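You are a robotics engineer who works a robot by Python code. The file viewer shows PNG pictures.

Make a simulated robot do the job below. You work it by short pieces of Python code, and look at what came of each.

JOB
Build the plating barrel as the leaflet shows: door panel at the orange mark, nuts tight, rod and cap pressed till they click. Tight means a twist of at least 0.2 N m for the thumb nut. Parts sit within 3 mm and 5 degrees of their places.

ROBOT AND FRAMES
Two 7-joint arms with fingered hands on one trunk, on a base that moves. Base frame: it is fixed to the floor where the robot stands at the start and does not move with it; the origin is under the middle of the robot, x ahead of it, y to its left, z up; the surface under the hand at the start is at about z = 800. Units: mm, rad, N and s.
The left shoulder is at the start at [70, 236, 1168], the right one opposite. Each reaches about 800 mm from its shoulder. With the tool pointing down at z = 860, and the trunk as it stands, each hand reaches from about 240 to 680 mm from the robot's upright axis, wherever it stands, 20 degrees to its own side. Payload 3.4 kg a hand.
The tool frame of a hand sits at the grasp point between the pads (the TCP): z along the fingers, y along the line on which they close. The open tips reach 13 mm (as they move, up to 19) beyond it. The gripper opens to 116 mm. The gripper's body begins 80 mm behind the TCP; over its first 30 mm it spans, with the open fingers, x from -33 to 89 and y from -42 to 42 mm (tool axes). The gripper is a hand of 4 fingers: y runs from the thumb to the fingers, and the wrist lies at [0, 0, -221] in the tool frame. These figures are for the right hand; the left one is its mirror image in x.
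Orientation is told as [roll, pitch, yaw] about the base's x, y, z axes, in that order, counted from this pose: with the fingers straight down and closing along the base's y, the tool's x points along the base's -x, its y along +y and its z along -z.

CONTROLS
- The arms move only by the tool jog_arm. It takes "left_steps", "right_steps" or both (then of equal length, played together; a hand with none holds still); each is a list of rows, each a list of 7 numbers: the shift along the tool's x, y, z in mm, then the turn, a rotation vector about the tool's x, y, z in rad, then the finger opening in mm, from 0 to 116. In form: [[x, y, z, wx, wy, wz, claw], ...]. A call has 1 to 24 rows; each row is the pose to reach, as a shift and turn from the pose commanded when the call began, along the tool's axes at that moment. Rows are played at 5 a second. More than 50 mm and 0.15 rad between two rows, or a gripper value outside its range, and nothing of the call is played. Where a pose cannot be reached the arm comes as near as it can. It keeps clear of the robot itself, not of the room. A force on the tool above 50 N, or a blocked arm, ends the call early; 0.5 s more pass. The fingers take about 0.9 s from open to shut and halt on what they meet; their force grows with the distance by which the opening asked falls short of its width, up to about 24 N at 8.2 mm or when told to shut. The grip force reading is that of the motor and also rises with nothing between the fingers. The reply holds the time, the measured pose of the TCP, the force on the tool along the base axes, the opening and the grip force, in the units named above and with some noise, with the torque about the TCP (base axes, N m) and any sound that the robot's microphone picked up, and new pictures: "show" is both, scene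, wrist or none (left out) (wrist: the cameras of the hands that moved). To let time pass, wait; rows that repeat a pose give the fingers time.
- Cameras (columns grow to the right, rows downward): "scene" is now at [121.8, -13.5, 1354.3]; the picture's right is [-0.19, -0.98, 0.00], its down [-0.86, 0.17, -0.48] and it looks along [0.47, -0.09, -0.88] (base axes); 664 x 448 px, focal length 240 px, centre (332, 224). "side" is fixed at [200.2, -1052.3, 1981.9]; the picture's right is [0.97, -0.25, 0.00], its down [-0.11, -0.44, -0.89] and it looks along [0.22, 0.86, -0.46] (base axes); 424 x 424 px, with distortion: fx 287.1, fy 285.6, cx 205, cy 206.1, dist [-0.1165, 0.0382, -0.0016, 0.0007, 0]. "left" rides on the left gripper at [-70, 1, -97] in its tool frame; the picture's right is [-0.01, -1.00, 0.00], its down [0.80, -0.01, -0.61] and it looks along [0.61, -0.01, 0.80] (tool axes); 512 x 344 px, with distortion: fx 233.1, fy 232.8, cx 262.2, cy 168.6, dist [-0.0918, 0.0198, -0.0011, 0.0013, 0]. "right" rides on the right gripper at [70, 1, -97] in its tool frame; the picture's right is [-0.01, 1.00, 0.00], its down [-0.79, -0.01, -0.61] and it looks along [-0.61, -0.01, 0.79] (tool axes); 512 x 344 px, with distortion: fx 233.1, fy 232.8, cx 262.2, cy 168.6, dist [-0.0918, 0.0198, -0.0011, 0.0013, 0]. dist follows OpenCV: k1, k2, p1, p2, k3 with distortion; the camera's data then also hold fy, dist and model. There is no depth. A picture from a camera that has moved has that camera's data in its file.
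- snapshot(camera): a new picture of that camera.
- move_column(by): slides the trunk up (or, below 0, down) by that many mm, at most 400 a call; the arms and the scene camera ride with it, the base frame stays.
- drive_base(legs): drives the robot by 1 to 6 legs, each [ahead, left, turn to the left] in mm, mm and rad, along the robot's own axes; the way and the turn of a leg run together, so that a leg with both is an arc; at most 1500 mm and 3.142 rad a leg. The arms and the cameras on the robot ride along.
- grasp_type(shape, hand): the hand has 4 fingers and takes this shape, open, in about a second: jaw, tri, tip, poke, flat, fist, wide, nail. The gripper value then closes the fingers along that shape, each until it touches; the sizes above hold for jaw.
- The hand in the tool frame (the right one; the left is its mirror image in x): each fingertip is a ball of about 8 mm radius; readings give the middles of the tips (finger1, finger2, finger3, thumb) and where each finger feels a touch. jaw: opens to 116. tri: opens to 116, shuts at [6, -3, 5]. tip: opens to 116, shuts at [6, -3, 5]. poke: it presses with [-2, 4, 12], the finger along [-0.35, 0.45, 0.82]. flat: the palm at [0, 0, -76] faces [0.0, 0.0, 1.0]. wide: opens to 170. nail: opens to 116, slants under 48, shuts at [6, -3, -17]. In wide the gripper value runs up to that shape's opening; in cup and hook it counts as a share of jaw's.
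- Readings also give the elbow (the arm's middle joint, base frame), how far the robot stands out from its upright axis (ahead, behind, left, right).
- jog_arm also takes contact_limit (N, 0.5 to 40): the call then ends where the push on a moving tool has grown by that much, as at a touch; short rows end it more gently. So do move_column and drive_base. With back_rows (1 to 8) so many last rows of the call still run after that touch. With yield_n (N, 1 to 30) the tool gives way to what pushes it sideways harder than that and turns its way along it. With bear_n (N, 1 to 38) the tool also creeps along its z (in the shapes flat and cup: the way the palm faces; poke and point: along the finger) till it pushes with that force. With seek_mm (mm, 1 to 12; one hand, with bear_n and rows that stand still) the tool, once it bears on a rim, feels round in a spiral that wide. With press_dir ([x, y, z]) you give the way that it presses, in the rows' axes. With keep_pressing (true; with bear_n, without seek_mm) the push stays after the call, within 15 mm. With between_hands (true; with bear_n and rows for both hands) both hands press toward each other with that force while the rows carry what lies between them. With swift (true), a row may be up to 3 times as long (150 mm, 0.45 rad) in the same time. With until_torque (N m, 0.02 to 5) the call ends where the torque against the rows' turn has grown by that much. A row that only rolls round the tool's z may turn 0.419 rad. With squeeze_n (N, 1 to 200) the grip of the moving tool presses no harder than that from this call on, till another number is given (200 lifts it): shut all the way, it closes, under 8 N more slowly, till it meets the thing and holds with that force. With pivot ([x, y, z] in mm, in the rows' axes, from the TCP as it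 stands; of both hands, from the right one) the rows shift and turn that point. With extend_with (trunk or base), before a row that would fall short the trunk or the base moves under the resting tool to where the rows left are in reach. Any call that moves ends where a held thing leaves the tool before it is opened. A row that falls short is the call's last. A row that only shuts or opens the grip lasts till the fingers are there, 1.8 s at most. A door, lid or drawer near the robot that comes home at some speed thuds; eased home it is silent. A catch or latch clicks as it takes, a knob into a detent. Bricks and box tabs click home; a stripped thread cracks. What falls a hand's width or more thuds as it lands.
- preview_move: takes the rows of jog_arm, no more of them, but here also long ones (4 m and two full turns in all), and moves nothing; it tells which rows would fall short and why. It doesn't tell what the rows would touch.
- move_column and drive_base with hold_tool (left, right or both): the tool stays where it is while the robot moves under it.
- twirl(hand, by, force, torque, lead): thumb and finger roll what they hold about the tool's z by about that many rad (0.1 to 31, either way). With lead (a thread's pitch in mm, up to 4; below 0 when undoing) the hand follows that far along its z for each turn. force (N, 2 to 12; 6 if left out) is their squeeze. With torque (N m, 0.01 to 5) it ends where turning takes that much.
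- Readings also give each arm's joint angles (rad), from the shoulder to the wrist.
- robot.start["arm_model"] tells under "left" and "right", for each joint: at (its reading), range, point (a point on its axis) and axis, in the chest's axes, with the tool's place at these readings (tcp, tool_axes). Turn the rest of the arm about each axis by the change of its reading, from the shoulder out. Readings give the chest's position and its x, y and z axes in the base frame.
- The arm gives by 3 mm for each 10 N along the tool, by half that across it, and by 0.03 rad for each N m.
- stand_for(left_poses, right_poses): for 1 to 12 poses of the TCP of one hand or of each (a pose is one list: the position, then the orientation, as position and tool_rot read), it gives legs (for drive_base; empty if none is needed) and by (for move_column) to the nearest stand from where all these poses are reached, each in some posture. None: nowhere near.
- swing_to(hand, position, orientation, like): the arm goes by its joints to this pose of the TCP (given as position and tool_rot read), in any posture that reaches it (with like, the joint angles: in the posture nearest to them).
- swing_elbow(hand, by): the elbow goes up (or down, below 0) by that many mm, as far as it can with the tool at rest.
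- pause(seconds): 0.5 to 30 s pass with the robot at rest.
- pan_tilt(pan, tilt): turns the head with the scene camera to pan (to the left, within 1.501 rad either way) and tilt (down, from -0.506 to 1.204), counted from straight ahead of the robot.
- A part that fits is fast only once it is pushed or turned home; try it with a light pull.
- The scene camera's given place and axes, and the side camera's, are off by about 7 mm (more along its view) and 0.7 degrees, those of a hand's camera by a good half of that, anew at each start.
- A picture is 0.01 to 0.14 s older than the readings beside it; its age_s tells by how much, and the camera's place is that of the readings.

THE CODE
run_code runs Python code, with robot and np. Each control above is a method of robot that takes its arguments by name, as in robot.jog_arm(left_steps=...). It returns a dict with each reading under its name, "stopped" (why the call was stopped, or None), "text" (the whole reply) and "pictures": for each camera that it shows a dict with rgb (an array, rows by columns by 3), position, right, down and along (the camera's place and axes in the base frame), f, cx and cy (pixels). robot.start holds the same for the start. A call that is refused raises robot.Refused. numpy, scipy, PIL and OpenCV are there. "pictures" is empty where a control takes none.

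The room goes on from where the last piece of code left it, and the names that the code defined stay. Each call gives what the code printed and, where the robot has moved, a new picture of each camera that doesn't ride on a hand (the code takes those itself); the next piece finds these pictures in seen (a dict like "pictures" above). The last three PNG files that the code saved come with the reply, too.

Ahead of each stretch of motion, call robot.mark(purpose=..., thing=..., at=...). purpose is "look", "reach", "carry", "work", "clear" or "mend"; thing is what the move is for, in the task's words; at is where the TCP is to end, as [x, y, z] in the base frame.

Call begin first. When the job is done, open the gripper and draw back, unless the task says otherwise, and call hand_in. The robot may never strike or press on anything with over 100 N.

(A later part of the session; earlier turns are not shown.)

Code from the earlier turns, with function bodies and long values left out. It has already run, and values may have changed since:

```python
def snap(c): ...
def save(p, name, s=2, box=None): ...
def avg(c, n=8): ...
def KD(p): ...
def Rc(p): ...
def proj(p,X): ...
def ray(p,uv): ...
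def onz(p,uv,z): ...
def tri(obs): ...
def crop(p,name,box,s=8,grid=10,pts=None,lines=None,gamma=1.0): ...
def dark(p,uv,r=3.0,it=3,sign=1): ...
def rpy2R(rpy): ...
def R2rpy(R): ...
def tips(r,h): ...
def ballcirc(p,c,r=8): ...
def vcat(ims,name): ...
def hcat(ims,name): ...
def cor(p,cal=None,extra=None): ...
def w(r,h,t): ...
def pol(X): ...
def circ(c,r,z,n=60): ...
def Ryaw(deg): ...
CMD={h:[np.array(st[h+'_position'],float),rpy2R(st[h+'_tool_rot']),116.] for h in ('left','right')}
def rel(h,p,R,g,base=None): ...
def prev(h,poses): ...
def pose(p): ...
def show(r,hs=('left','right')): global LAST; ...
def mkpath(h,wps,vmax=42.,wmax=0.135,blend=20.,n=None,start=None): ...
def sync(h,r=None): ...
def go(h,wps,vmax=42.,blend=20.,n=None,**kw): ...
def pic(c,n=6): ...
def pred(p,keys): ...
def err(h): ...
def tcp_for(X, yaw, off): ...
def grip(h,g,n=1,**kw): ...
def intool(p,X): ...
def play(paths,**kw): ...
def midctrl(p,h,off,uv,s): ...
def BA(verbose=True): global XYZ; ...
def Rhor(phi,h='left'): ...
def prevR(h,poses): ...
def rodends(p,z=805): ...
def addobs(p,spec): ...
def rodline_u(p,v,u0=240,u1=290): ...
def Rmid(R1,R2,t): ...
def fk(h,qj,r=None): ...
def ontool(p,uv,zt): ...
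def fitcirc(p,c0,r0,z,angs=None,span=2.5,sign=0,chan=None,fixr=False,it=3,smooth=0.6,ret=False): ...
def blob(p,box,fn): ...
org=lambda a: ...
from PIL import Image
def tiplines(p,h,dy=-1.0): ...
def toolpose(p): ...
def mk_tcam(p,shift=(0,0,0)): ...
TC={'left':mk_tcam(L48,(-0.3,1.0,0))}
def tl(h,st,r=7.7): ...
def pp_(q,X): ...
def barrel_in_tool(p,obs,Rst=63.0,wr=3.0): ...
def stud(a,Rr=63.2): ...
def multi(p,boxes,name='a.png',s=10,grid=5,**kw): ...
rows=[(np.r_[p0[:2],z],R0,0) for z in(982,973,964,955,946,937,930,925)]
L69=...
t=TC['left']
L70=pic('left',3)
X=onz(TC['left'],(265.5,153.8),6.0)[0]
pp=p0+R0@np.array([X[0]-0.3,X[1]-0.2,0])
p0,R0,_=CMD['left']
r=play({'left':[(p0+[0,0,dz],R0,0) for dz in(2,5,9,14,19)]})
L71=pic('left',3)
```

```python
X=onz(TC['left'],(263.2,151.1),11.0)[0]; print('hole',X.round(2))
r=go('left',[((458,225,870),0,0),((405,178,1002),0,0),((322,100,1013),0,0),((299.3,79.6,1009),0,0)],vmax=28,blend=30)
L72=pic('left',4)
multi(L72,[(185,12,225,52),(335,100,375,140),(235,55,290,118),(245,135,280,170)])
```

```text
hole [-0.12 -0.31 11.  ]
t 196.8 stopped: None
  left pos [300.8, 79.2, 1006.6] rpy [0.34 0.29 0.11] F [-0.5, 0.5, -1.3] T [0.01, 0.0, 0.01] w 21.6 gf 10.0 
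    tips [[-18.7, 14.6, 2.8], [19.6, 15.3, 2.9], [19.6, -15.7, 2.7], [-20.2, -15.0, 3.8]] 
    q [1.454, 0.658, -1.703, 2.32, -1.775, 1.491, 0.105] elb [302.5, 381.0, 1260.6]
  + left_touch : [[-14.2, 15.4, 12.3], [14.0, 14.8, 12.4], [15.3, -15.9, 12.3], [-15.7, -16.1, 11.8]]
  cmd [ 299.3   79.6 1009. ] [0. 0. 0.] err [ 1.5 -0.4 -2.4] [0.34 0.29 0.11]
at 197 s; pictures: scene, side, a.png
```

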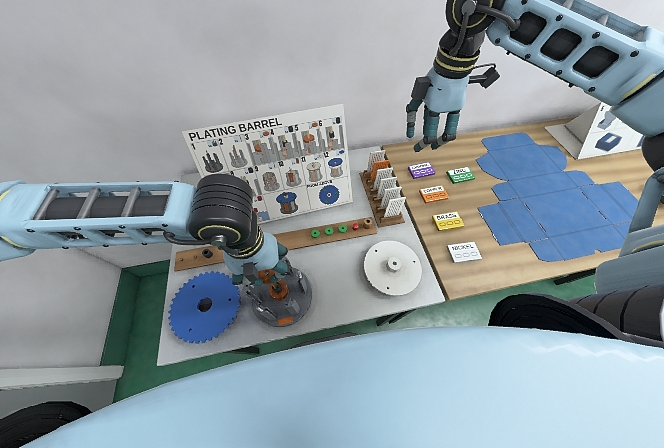

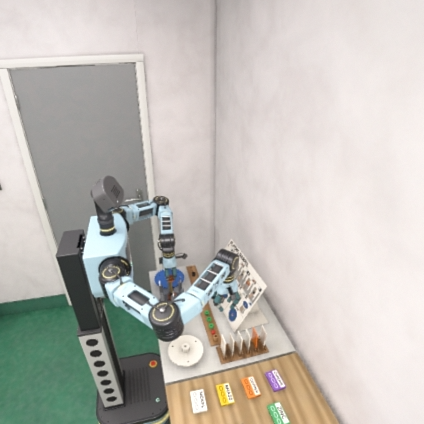

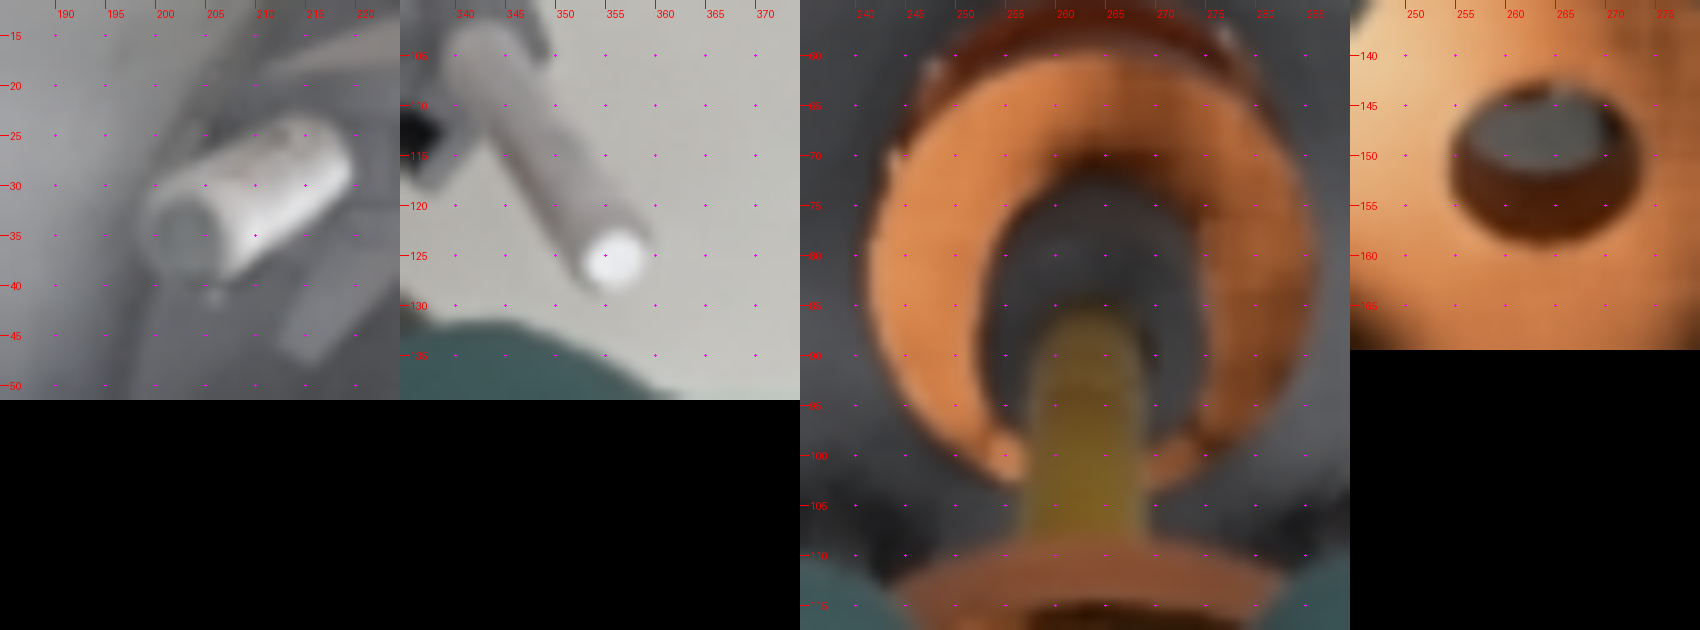

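```python
R,tt=barrel_in_tool(L72,[(stud(31,63.8),(203.2,35.3)),(stud(271,63.8),(355.9,125.5)),((0,0,872.3),(263.6,83.0))])
top=R@np.array([0,0,981.])+tt; hole=onz(TC['left'],(263.9,150.8),11.2)[0]
d=top-hole; d[2]=0; print(top.round(2),hole.round(2),d.round(2),proj(TC['left'],R@np.array([0,0,930.])+tt))
if np.linalg.norm(d)<2.5:
    p0,R0,_=CMD['left']; pp=p0+R0@(d*0.8)
    r=play({'left':[(np.r_[pp[:2],z],R0,0) for z in(1007,1004.5,1002,999.5,997,994,990,985)]},contact_limit=2.5)
    L73=pic('left',3)
    crop(L73,'a.png',(180,50,350,190),s=6,grid=10,gamma=0.8)
```

```text
res [ 0.3 -0.2 -0.3 -0.5 -0.1  0.9 -0.5 -1.4  0.1 -1.1] x [-0.68 -0.49 -1.62] [-0.25 -0.64  0.41]
[ 1.22  0.75 24.  ] [-0.19 -0.7  11.2 ] [1.42 1.44 0.  ] [[262.68 107.07]]
t 198.9 stopped: None
  left pos [298.5, 80.1, 980.2] rpy [0.4  0.34 0.17] F [0.5, 0.4, -1.7] T [0.0, -0.01, -0.03] w 21.6 gf 10.1 
    tips [[-18.7, 14.6, 2.8], [19.6, 15.3, 2.9], [19.6, -15.7, 2.7], [-20.2, -15.0, 3.8]] 
    q [1.408, 0.658, -1.752, 2.302, -1.852, 1.456, 0.103] elb [299.8, 380.7, 1248.0]
  + left_touch : [[-14.2, 15.2, 12.0], [13.6, 15.5, 11.3], [14.6, -16.2, 12.0], [-15.3, -16.4, 12.4]]
at 199 s; pictures: scene, side, a.png
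```

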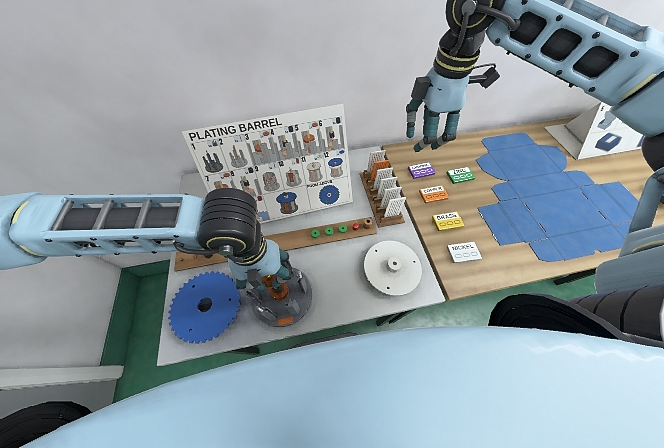

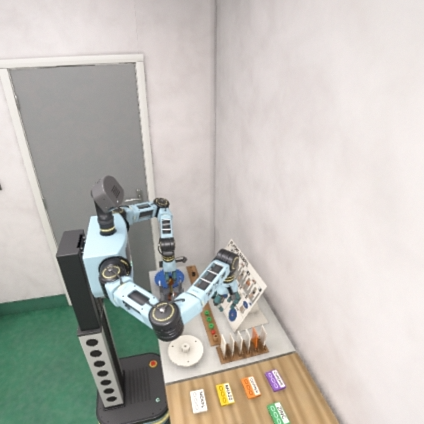

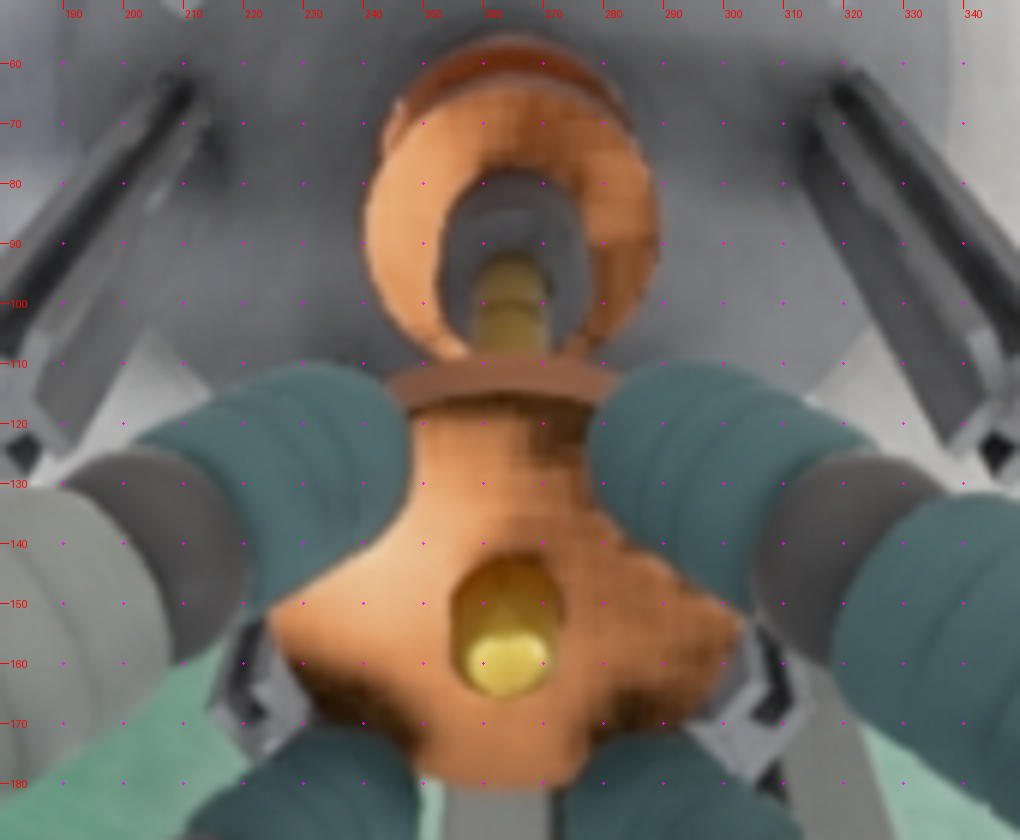

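```python
CMD['left'][0]=CMD['left'][0]+np.array([0,0,-3.0])
p0,R0,_=CMD['left']
rows=[(np.r_[p0[:2],z],R0,0) for z in(975,966,957,948,939,930,922,917,913.5)]
r=play({'left':rows},contact_limit=3)
print(r['stopped'])
if r['left_position'][2]<918:
    p0,R0,_=CMD['left']
    robot.mark(purpose='clear',thing='third disc',at=[299,80,1004])
    r=play({'left':[(p0,R0,27),(p0,R0,27),(p0+[0,0,8],R0,27),(p0+[0,0,35],R0,27),(p0+[0,0,70],R0,27)]})
    L74=pic('left',3)
    Image.fromarray(np.clip(L74['rgb'],0,255).astype('uint8')).resize((1024,688),Image.LANCZOS).save('b.png')
    T=tcp_for((460.2,279.0,850),-30,(-19,0,0))
    robot.mark(purpose='reach',thing='third spacer',at=[round(T[0]),round(T[1]),827])
    r=go('left',[((299,80,1006),0,27),((385,190,995),-15,29),((T[0],T[1],900),-30,31),(T,-30,31)],vmax=42,blend=24)
    L75=pic('left',4)
    crop(L75,'a.png',(180,60,350,200),s=6,grid=10,gamma=0.7,lines=tl('left',L75['st']))
```

```text
t 202.1 stopped: None
  left pos [300.1, 80.5, 912.0] rpy [0.4  0.34 0.06] F [-0.3, 0.5, -0.3] T [0.0, 0.0, 0.01] w 21.8 gf 10.2 
    tips [[-18.8, 15.1, 3.0], [19.6, 15.3, 2.9], [19.6, -15.7, 2.7], [-20.2, -15.0, 3.8]] 
    q [1.286, 0.625, -1.866, 2.185, -2.032, 1.349, 0.079] elb [296.2, 375.8, 1216.5]
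  + left_touch : [[-13.8, 15.0, 12.3], [14.2, 15.4, 12.0], [14.8, -16.3, 11.8], [-15.4, -15.8, 11.7]]
None
t 204.1 stopped: None
  left pos [298.3, 79.6, 984.0] rpy [0.29 0.29 0.06] F [0.4, -0.5, -0.3] T [-0.01, -0.02, 0.0] w 27.0 gf 0.0 
    tips [[-19.3, 21.8, 5.7], [18.9, 22.0, 5.4], [19.2, -21.9, 5.0], [-19.1, -22.2, 4.5]] 
    q [1.417, 0.656, -1.752, 2.304, -1.845, 1.456, 0.106] elb [302.9, 382.8, 1253.7]
t 207.3 stopped: None
  left pos [444.3, 288.5, 851.6] rpy [ -0.11   0.29 -29.97] F [0.0, 0.5, 0.4] T [-0.02, -0.03, 0.02] w 30.5 gf 0.0 
    tips [[-18.4, 23.1, 5.4], [19.2, 23.2, 4.6], [17.5, -23.4, 5.3], [-19.8, -23.6, 5.1]] 
    q [1.241, 0.976, -1.836, 1.644, -1.822, 1.058, -1.333] elb [237.8, 444.8, 1229.0]
  cmd [443.75 288.5  850.  ] [  0.   0. -30.] err [0.55 0.   1.6 ] [0.04 0.31 0.03]
at 207 s; pictures: scene, side, b.png, a.png
```

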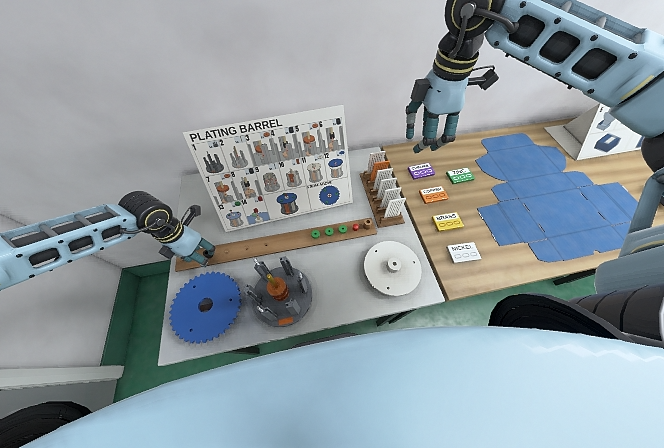

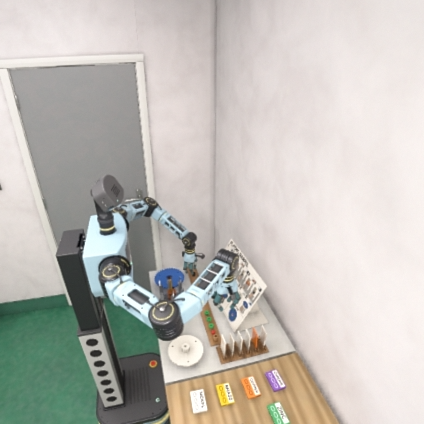

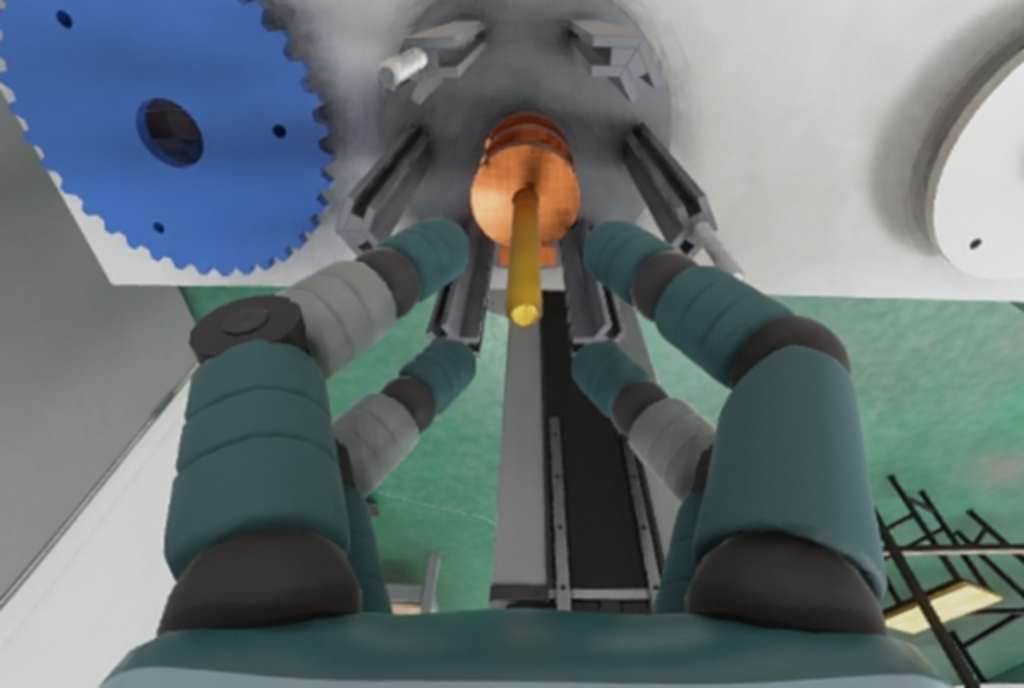

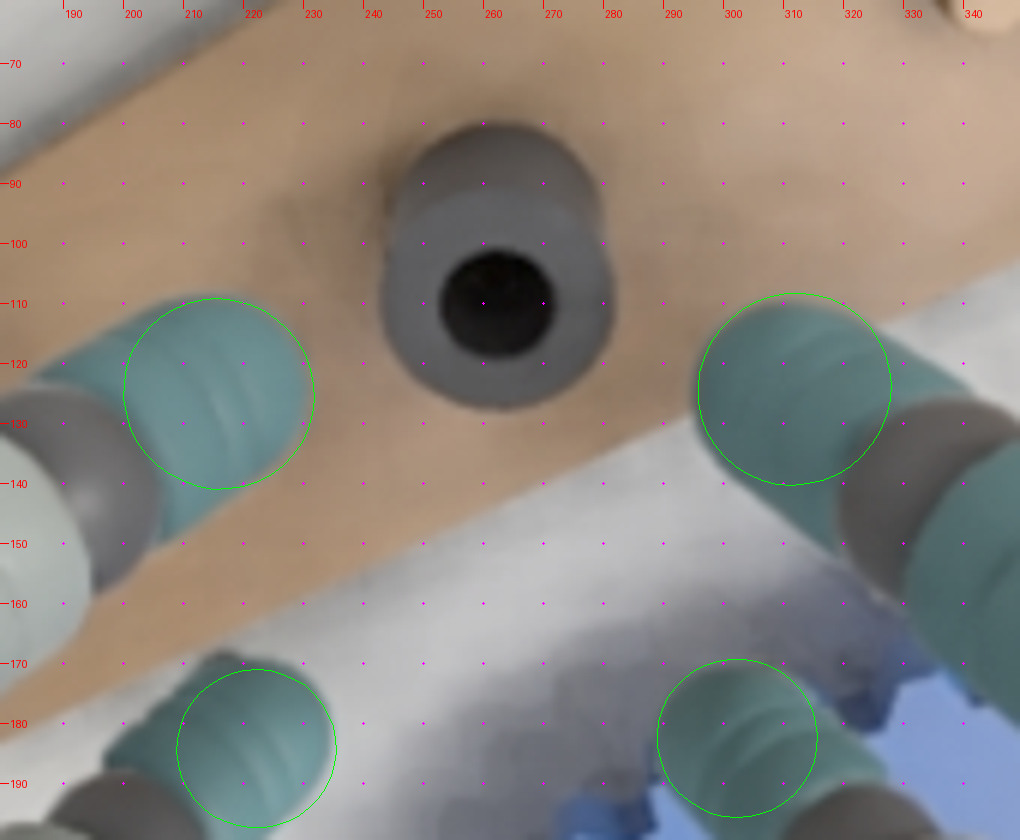

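```python
t=TC['left']
for z in(20.5,21.5,22.5):
    X=onz(t,(262.4,110.0),z)[0]; print(z,X.round(2),np.linalg.norm(onz(t,(242.9,110),z)[0]-onz(t,(281.9,110),z)[0]).round(2))
for uv in[(333,171),(338,172),(286,196),(318,181)]: print(uv,onz(t,uv,22.3)[0].round(1))
g=intool(L75,np.array([310.7,273.5,828.6])); print(g, np.linalg.norm(g.ravel()[:2]-[19,-23.5]), np.linalg.norm(g.ravel()[:2]-[19,-29]))
```

```text
20.5 [-20.26   0.5   20.5 ] 20.97
21.5 [-19.84   0.5   21.5 ] 21.14
22.5 [-19.42   0.5   22.5 ] 21.32
(333, 171) [ 21.8 -46.4  22.3]
(338, 172) [ 22.5 -49.9  22.3]
(286, 196) [ 44.8 -17.3  22.3]
(318, 181) [ 30.5 -37.9  22.3]
[108.13 -79.68  23.7 ] 105.35933768375475 102.53232820287418
at 207 s; pictures: none, as the robot has not moved
```

```python
p0,R0,_=CMD['left']
pp=p0+R0@np.array([-0.8,0.3,0])
r=go('left',[(np.r_[pp[:2],841],None,30.5),(np.r_[pp[:2],826.5],None,30.5)],vmax=10,blend=6)
L76=pic('left',4)
crop(L76,'a.png',(180,60,350,200),s=6,grid=10,gamma=0.7,lines=tl('left',L76['st']))
```

```text
t 208.5 stopped: None
  left pos [446.0, 286.6, 826.8] rpy [ -0.17   0.29 -30.08] F [-0.5, 0.1, 0.8] T [0.03, -0.01, 0.02] w 30.5 gf 0.0 
    tips [[-18.4, 23.1, 5.4], [19.2, 23.2, 4.6], [17.5, -23.4, 5.3], [-19.8, -23.6, 5.1]] 
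    q [1.194, 0.93, -1.843, 1.569, -1.831, 1.009, -1.347] elb [241.6, 437.5, 1218.9]
  cmd [444.59 288.36 826.5 ] [  0.   0. -30.] err [ 1.41 -1.76  0.3 ] [-0.01  0.33 -0.08]
at 208 s; pictures: scene, side, a.png
```

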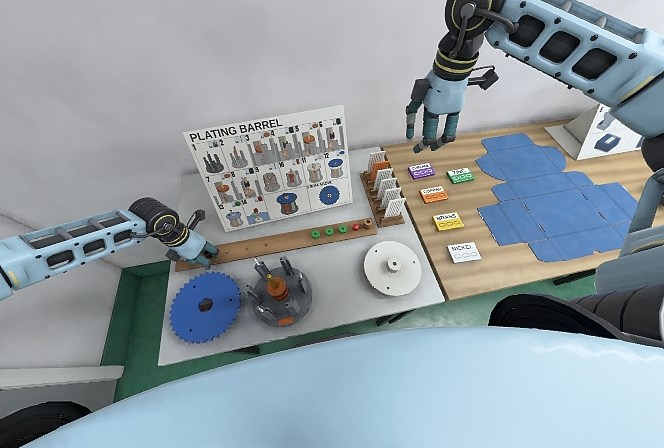

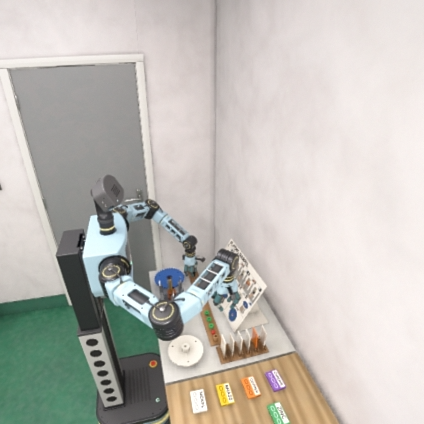

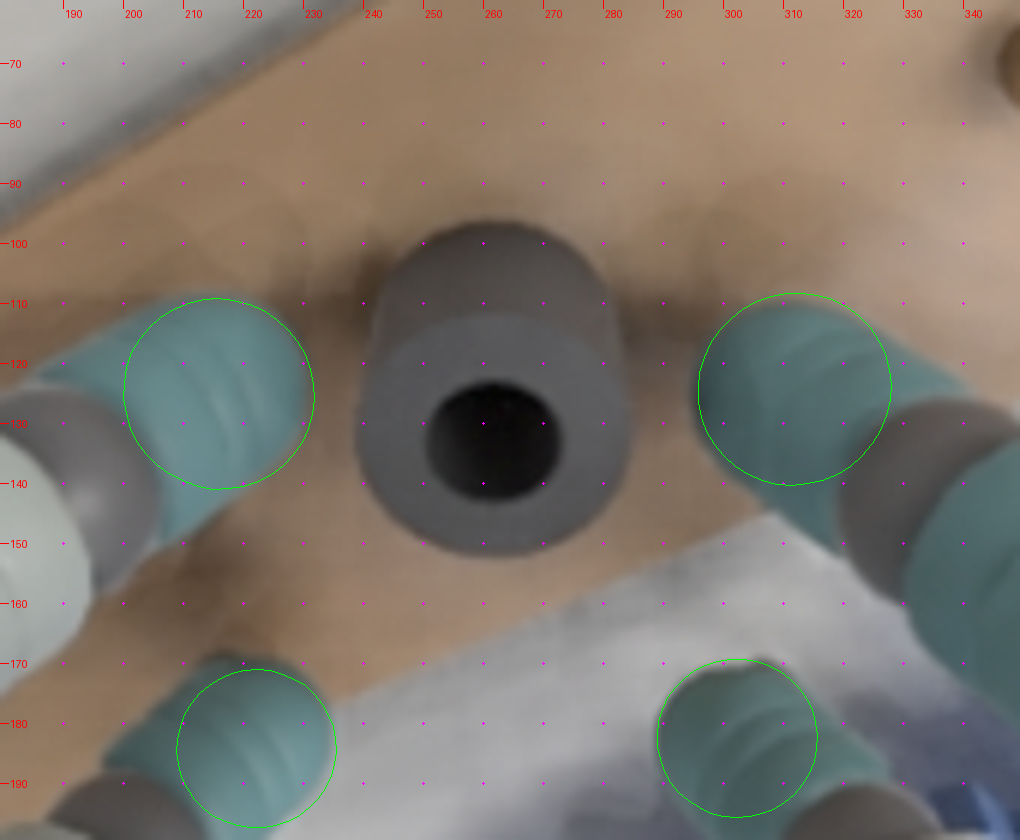

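```python
p0,R0,_=CMD['left']
pp=p0+R0@np.array([0.4,0.2,0])
r=play({'left':[(pp,R0,26),(pp,R0,0),(pp,R0,0),(pp,R0,0),(pp,R0,0)]},squeeze_n=7)
tc=r.get('left_touch')
T=tcp_for((299.2,79.8,1010),-30,(-19.0,0,0))
if tc and tc[0] and tc[3] and abs(tc[0][0]+18.8)<2.2 and abs(tc[3][0]+18.8)<2.2 and r['left_grasp_force']>4:
    robot.mark(purpose='carry',thing='third spacer',at=[round(T[0]),round(T[1]),922])
    p0,R0,_=CMD['left']
    r=play({'left':[(p0+[0,0,dz],R0,0) for dz in(3,9,17,27,38)]})
L77=pic('left',3)
crop(L77,'a.png',(180,60,350,200),s=6,grid=10,gamma=0.7,lines=tl('left',L77['st']))
```

```text
t 210.5 stopped: None
  left pos [444.4, 288.1, 826.0] rpy [  0.     0.34 -30.02] F [0.5, 0.1, 0.4] T [0.0, -0.03, 0.0] w 8.0 gf 4.6 
    tips [[-19.1, 16.3, 4.8], [18.7, 6.5, 4.4], [18.5, -6.8, 4.9], [-19.5, -16.7, 4.7]] 
    q [1.192, 0.93, -1.843, 1.569, -1.833, 1.007, -1.346] elb [241.6, 437.5, 1218.9]
  + left_mean force : [-0.29, -0.07, 0.09]
  + left_touch : [[-19.6, 11.1, 4.9], None, None, [-17.6, -9.6, 5.3]]
  + right_mean force : [0.01, -0.1, 0.1]
t 212.0 stopped: None
  left pos [444.5, 289.6, 863.9] rpy [  0.     0.23 -30.02] F [0.0, 0.4, 0.9] T [0.02, 0.03, 0.0] w 9.6 gf 6.9 
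    tips [[-19.2, 15.9, 4.5], [20.0, 4.8, 5.7], [18.4, -5.5, 5.2], [-18.6, -16.1, 3.9]] 
    q [1.255, 0.995, -1.817, 1.67, -1.817, 1.089, -1.335] elb [229.5, 449.1, 1234.9]
  + left_touch : [[-18.8, 9.7, 3.9], None, None, [-17.8, -9.8, 4.5]]
at 212 s; pictures: scene, side, a.png
```

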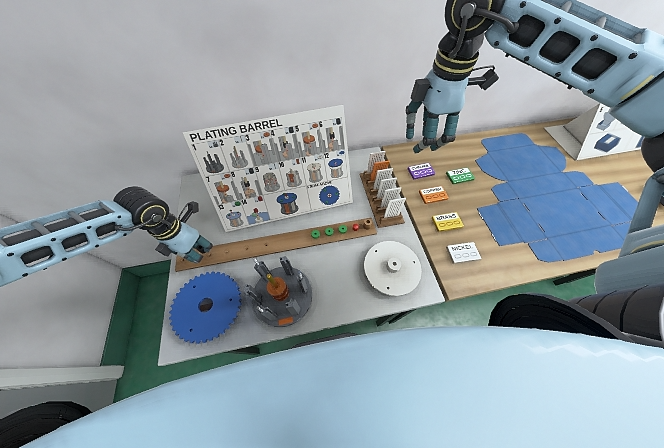

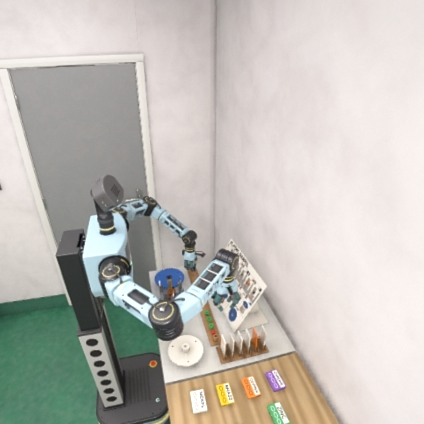

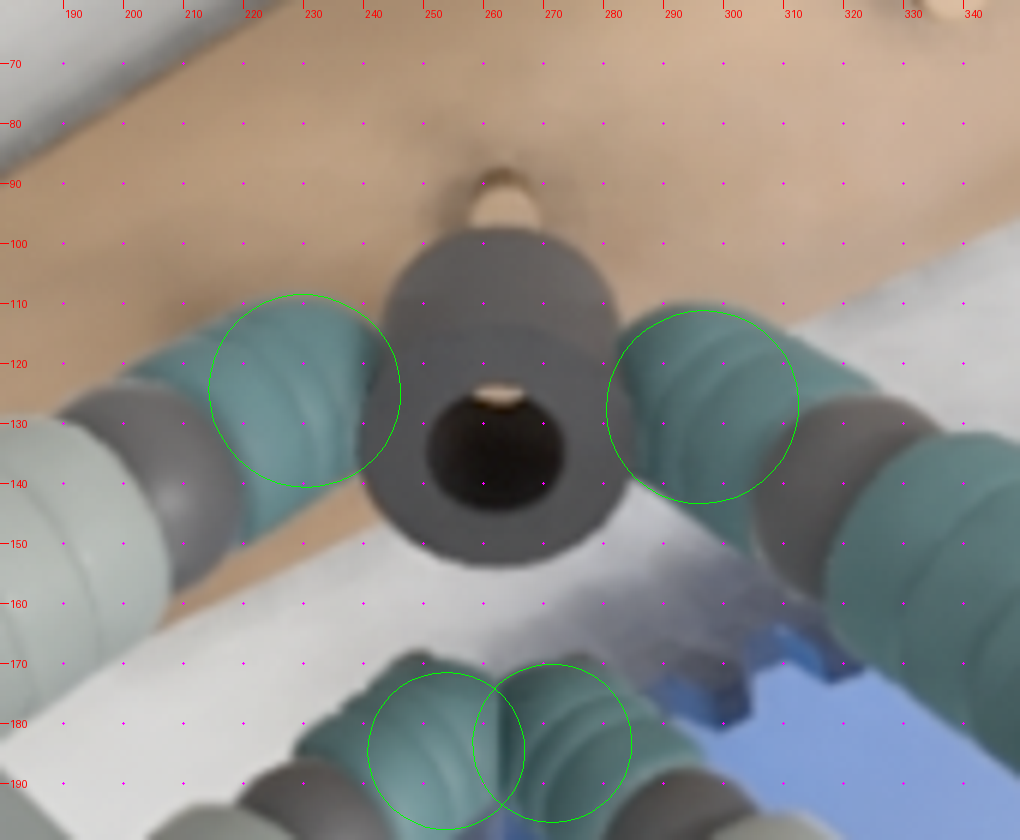

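```python
t=TC['left']
Xt=onz(t,(262.1,134.5),-2.5)[0]; e=onz(t,(262.3,97.0),17.0)[0]; print(Xt.round(2),(e+[10.6,0,0]).round(2))
T=tcp_for((299.0,79.8,1008),-30,(-18.0,0.4,0))
r=go('left',[((442,283,890),-30,0),((378,195,1003),-30,0),((303,110,1012),-30,0),(T,-30,0)],vmax=29,blend=30)
L78=pic('left',4)
crop(L78,'b.png',(180,30,350,170),s=6,grid=10,gamma=0.7)
multi(L78,[(150,20,190,60),(335,20,375,60),(243,140,283,180),(232,35,292,105)])
```

```text
[-17.96   0.49  -2.5 ] [-18.14   0.67  17.  ]
t 215.5 stopped: None
  left pos [283.0, 84.5, 1007.2] rpy [  0.     0.34 -30.02] F [-0.8, 0.0, -0.5] T [0.02, 0.03, -0.01] w 9.6 gf 7.4 
    tips [[-19.2, 15.9, 4.5], [20.0, 4.8, 5.7], [18.4, -5.5, 5.2], [-18.6, -16.1, 3.9]] 
    q [1.457, 0.691, -1.728, 2.389, -1.796, 1.478, -0.379] elb [295.8, 390.2, 1265.2]
  + left_touch : [[-18.8, 10.6, 3.7], None, None, [-18.1, -9.6, 3.4]]
  cmd [ 283.21   88.45 1008.  ] [  0.   0. -30.] err [-0.21 -3.95 -0.8 ] [ 0.17  0.3  -0.02]
at 216 s; pictures: scene, side, b.png, a.png
```

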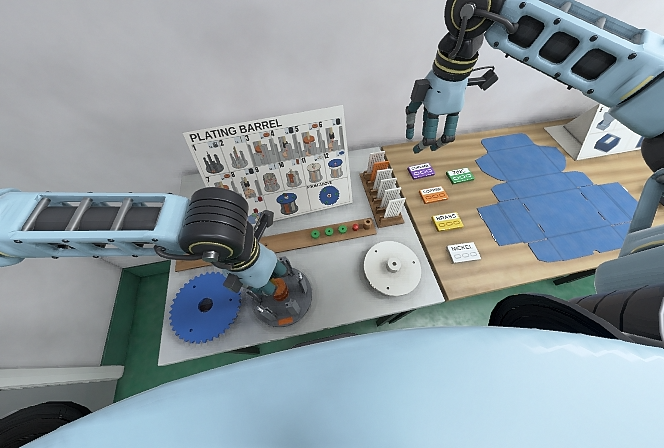

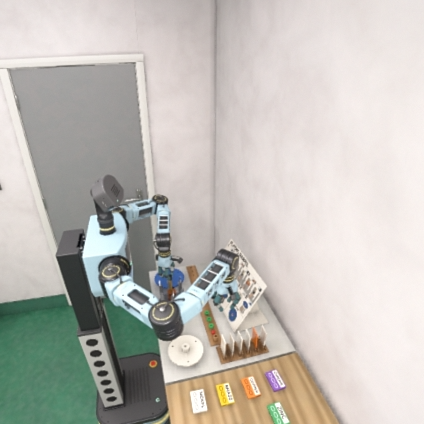

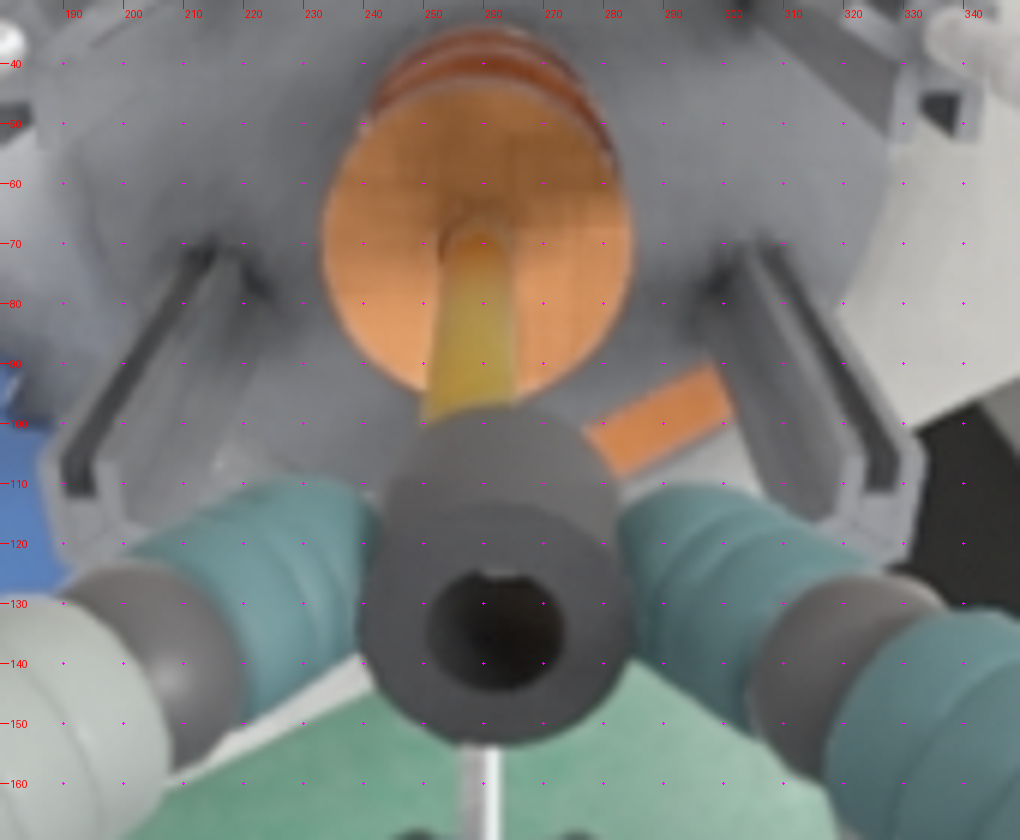

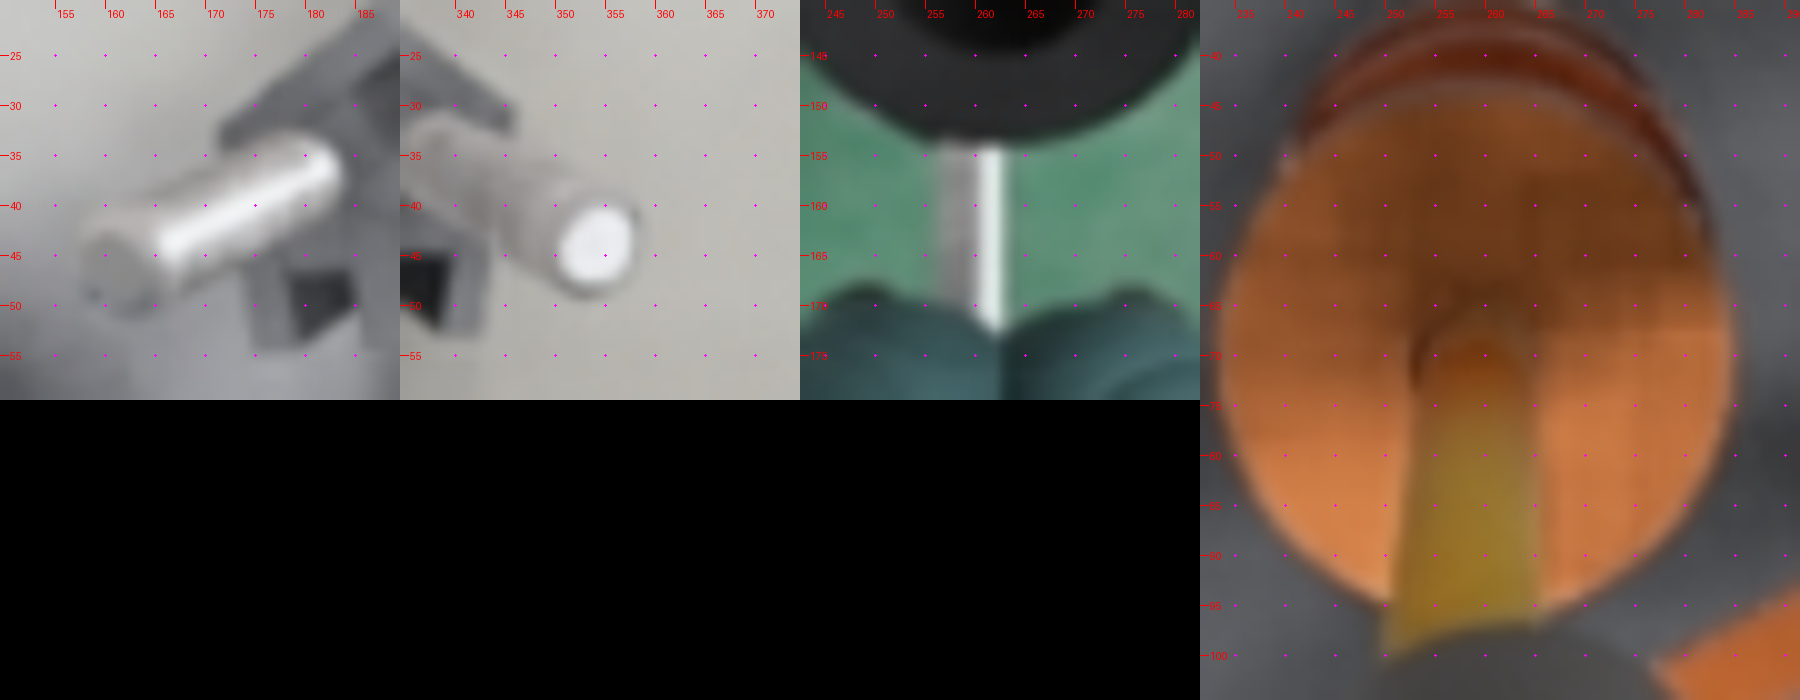

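```python
t=TC['left']
R,tt=barrel_in_tool(L78,[(stud(31,63.8),(161.2,46.7)),(stud(271,63.8),(354.0,44.0)),((0,0,900.3),(259.0,71.5))])
top=R@np.array([0,0,981.])+tt
e=onz(t,(262.3,97.0),17.0)[0]+[10.6,0,0]; f=onz(t,(262.3,126.9),17.0)[0]-[5.4,0,0]
d=top-(e+f)/2; d[2]=0; print(top.round(2),e.round(2),f.round(2),d.round(2))
p0,R0,_=CMD['left']; pp=p0+R0@(d*0.6)
r=play({'left':[(np.r_[pp[:2],z],R0,0) for z in(1006,1003.5,1002.5)]})
L79=pic('left',4)
multi(L79,[(150,25,190,65),(340,25,380,65),(232,35,292,105)])
```

```text
res [-0.1 -0.3 -0.2 -0.2  0.4  0.8 -0.2 -1.1  0.1  0. ] x [-1.14 -1.08  0.05] [-0.11 -0.5   0.42]
[-16.97   3.4   26.15] [-18.14   0.67  17.  ] [-17.34   0.4   17.  ] [0.77 2.87 0.  ]
t 216.5 stopped: None
  left pos [284.4, 88.2, 1002.0] rpy [  0.     0.34 -30.02] F [-0.2, 1.0, -0.2] T [0.02, 0.0, 0.01] w 9.7 gf 7.0 
    tips [[-19.2, 15.8, 3.9], [20.0, 4.8, 5.7], [18.4, -5.5, 5.2], [-18.6, -16.1, 3.9]] 
    q [1.449, 0.703, -1.742, 2.388, -1.815, 1.47, -0.391] elb [293.8, 392.1, 1261.4]
  + left_touch : [[-18.9, 10.2, 3.5], None, None, [-17.6, -10.0, 4.0]]
at 217 s; pictures: scene, side, a.png
```

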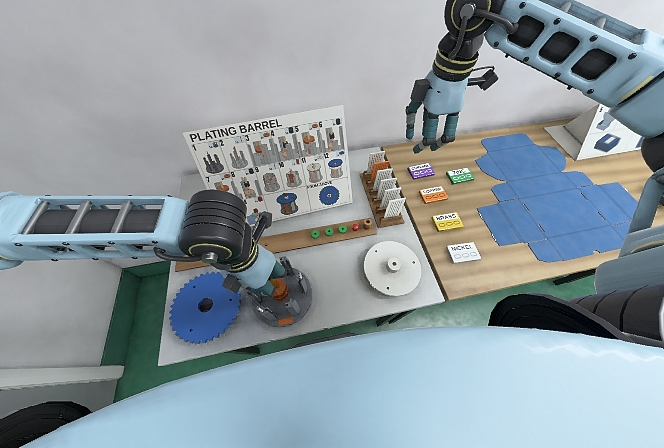

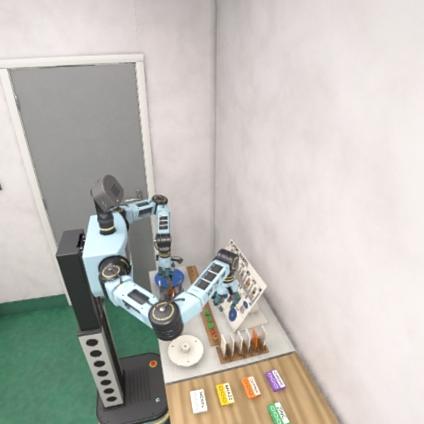

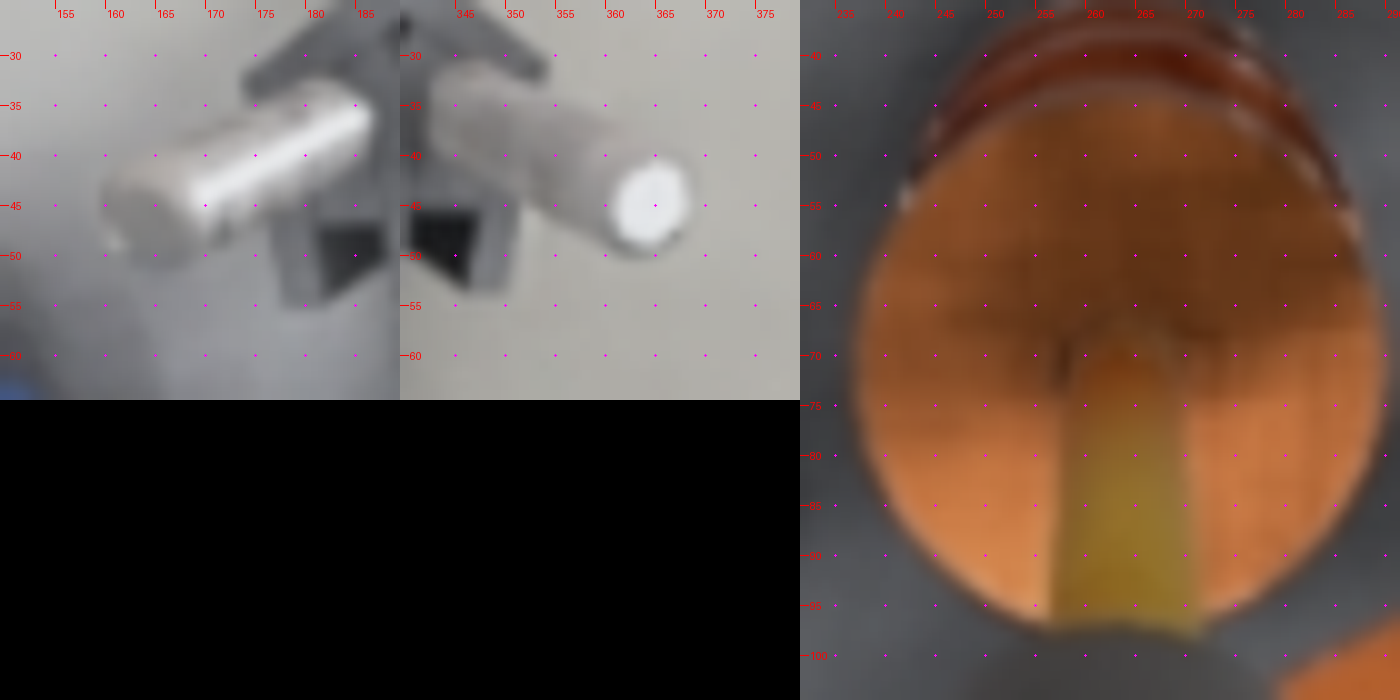

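```python
R,tt=barrel_in_tool(L79,[(stud(31,63.8),(164.0,46.7)),(stud(271,63.8),(364.5,44.8)),((0,0,900.3),(263.4,72.2))])
top=R@np.array([0,0,981.])+tt
d=top-(e+f)/2; d[2]=0; print(top.round(2),d.round(2))
if np.linalg.norm(d)<2.0:
    p0,R0,_=CMD['left']; pp=p0+R0@(d*0.8)
    r=play({'left':[(np.r_[pp[:2],z],R0,0) for z in(1002,1000,998,995,992,989,986)]},contact_limit=2)
    L80=pic('left',3)
    crop(L80,'a.png',(180,30,350,170),s=6,grid=10,gamma=0.7)
```

```text
res [-0.1 -0.4 -0.3 -0.3  0.6  0.9 -0.2 -1.4  0.1 -0.2] x [-1.29 -1.03 -0.34] [-0.1  -0.62  0.29]
[-17.7   -0.47  20.56] [ 0.05 -1.01  0.  ]
t 218.3 stopped: None
  left pos [283.8, 89.4, 985.8] rpy [  0.     0.34 -30.02] F [0.5, -0.7, 0.3] T [0.02, -0.03, -0.02] w 9.7 gf 6.8 
    tips [[-19.2, 15.8, 3.9], [20.0, 4.8, 5.7], [18.4, -5.5, 5.2], [-18.6, -16.1, 3.9]] 
    q [1.419, 0.698, -1.775, 2.367, -1.868, 1.447, -0.394] elb [293.2, 388.2, 1254.0]
  + left_touch : [[-19.5, 9.9, 4.4], None, None, [-17.8, -9.7, 4.5]]
at 218 s; pictures: scene, side, a.png
```

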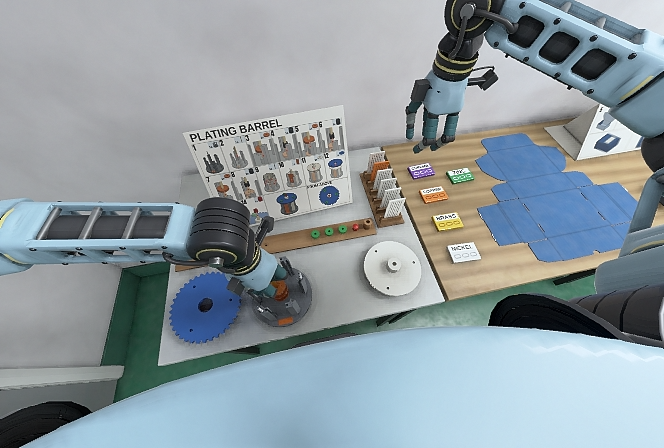

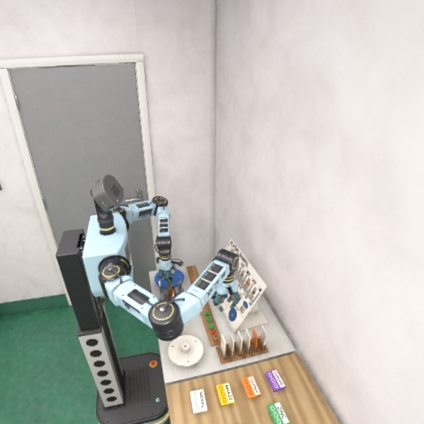

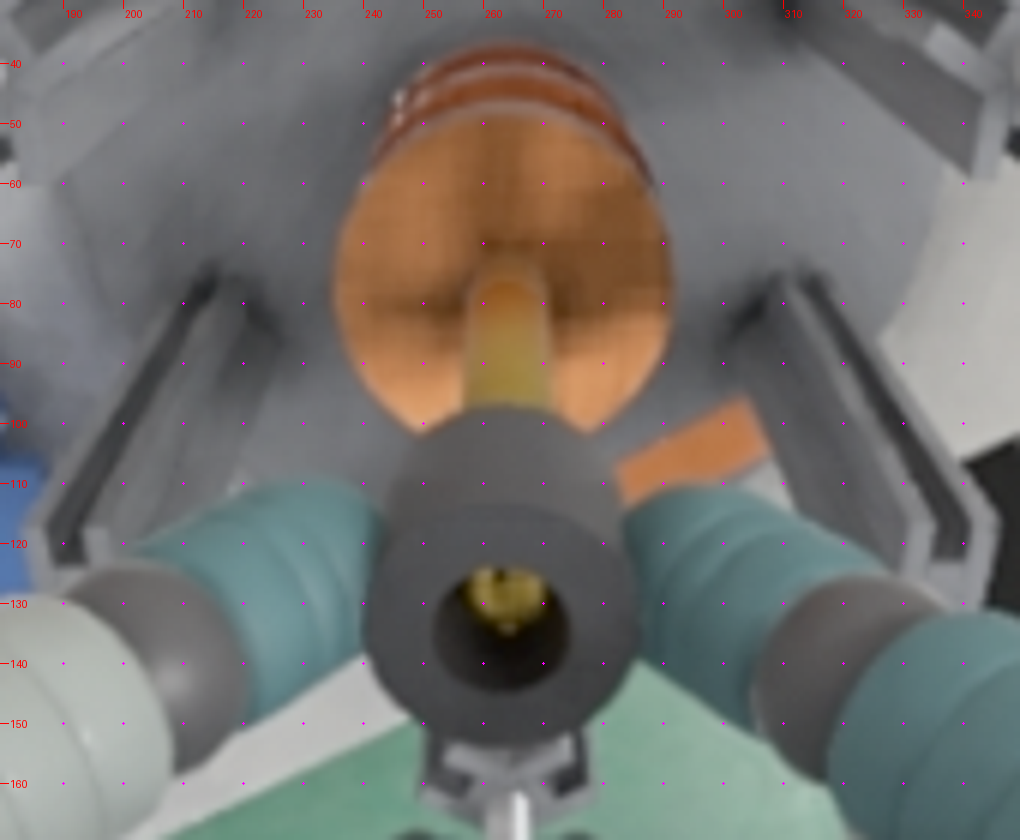

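```python
p0,R0,_=CMD['left']
rows=[(np.r_[p0[:2],z],R0,0) for z in(979,970,961,952,943,934,927,922,920)]
r=play({'left':rows},contact_limit=3)
if r['left_position'][2]<925:
    p0,R0,_=CMD['left']
    robot.mark(purpose='clear',thing='third spacer',at=[350,340,1110])
    r=play({'left':[(p0,R0,25),(p0,R0,25),(p0+[0,0,8],R0,25),(p0+[0,0,35],R0,25),(p0+[0,0,65],R0,25),(p0+[0,0,88],R0,25)]})
    L81=pic('left',6)
    Image.fromarray(np.clip(L81['rgb'],0,255).astype('uint8')).resize((1024,688),Image.LANCZOS).save('b.png')
    print(prevR('left',[((320,170,1040),-30),((360,340,1110),-30)]))
```

```text
t 221.5 stopped: None
  left pos [283.3, 89.9, 918.8] rpy [  0.     0.34 -30.02] F [1.4, 0.4, -0.3] T [0.0, -0.01, 0.03] w 9.7 gf 6.7 
    tips [[-19.2, 15.8, 3.9], [20.0, 4.8, 5.7], [18.4, -5.5, 5.2], [-18.6, -16.1, 3.9]] 
    q [1.316, 0.66, -1.909, 2.26, -2.051, 1.335, -0.4] elb [288.7, 381.8, 1224.3]
  + left_touch : [[-19.5, 9.2, 4.3], None, None, [-18.1, -10.2, 3.8]]
t 223.8 stopped: None
  left pos [283.7, 88.0, 1006.5] rpy [ -0.17   0.06 -30.02] F [0.0, 0.2, -0.1] T [0.02, 0.0, 0.01] w 24.4 gf 0.1 
    tips [[-18.9, 21.2, 4.8], [19.1, 19.7, 3.6], [18.8, -20.2, 4.9], [-18.5, -21.6, 4.6]] 
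    q [1.463, 0.707, -1.731, 2.395, -1.796, 1.475, -0.389] elb [294.9, 394.5, 1264.6]
every row is in reach
left fingertips at the last pose, as now bent (base frame): [[389.0, 347.0, 1105.0], [356.0, 365.0, 1106.0], [336.0, 331.0, 1105.0], [368.0, 311.0, 1105.0]]
at 224 s; pictures: scene, side, b.png
```

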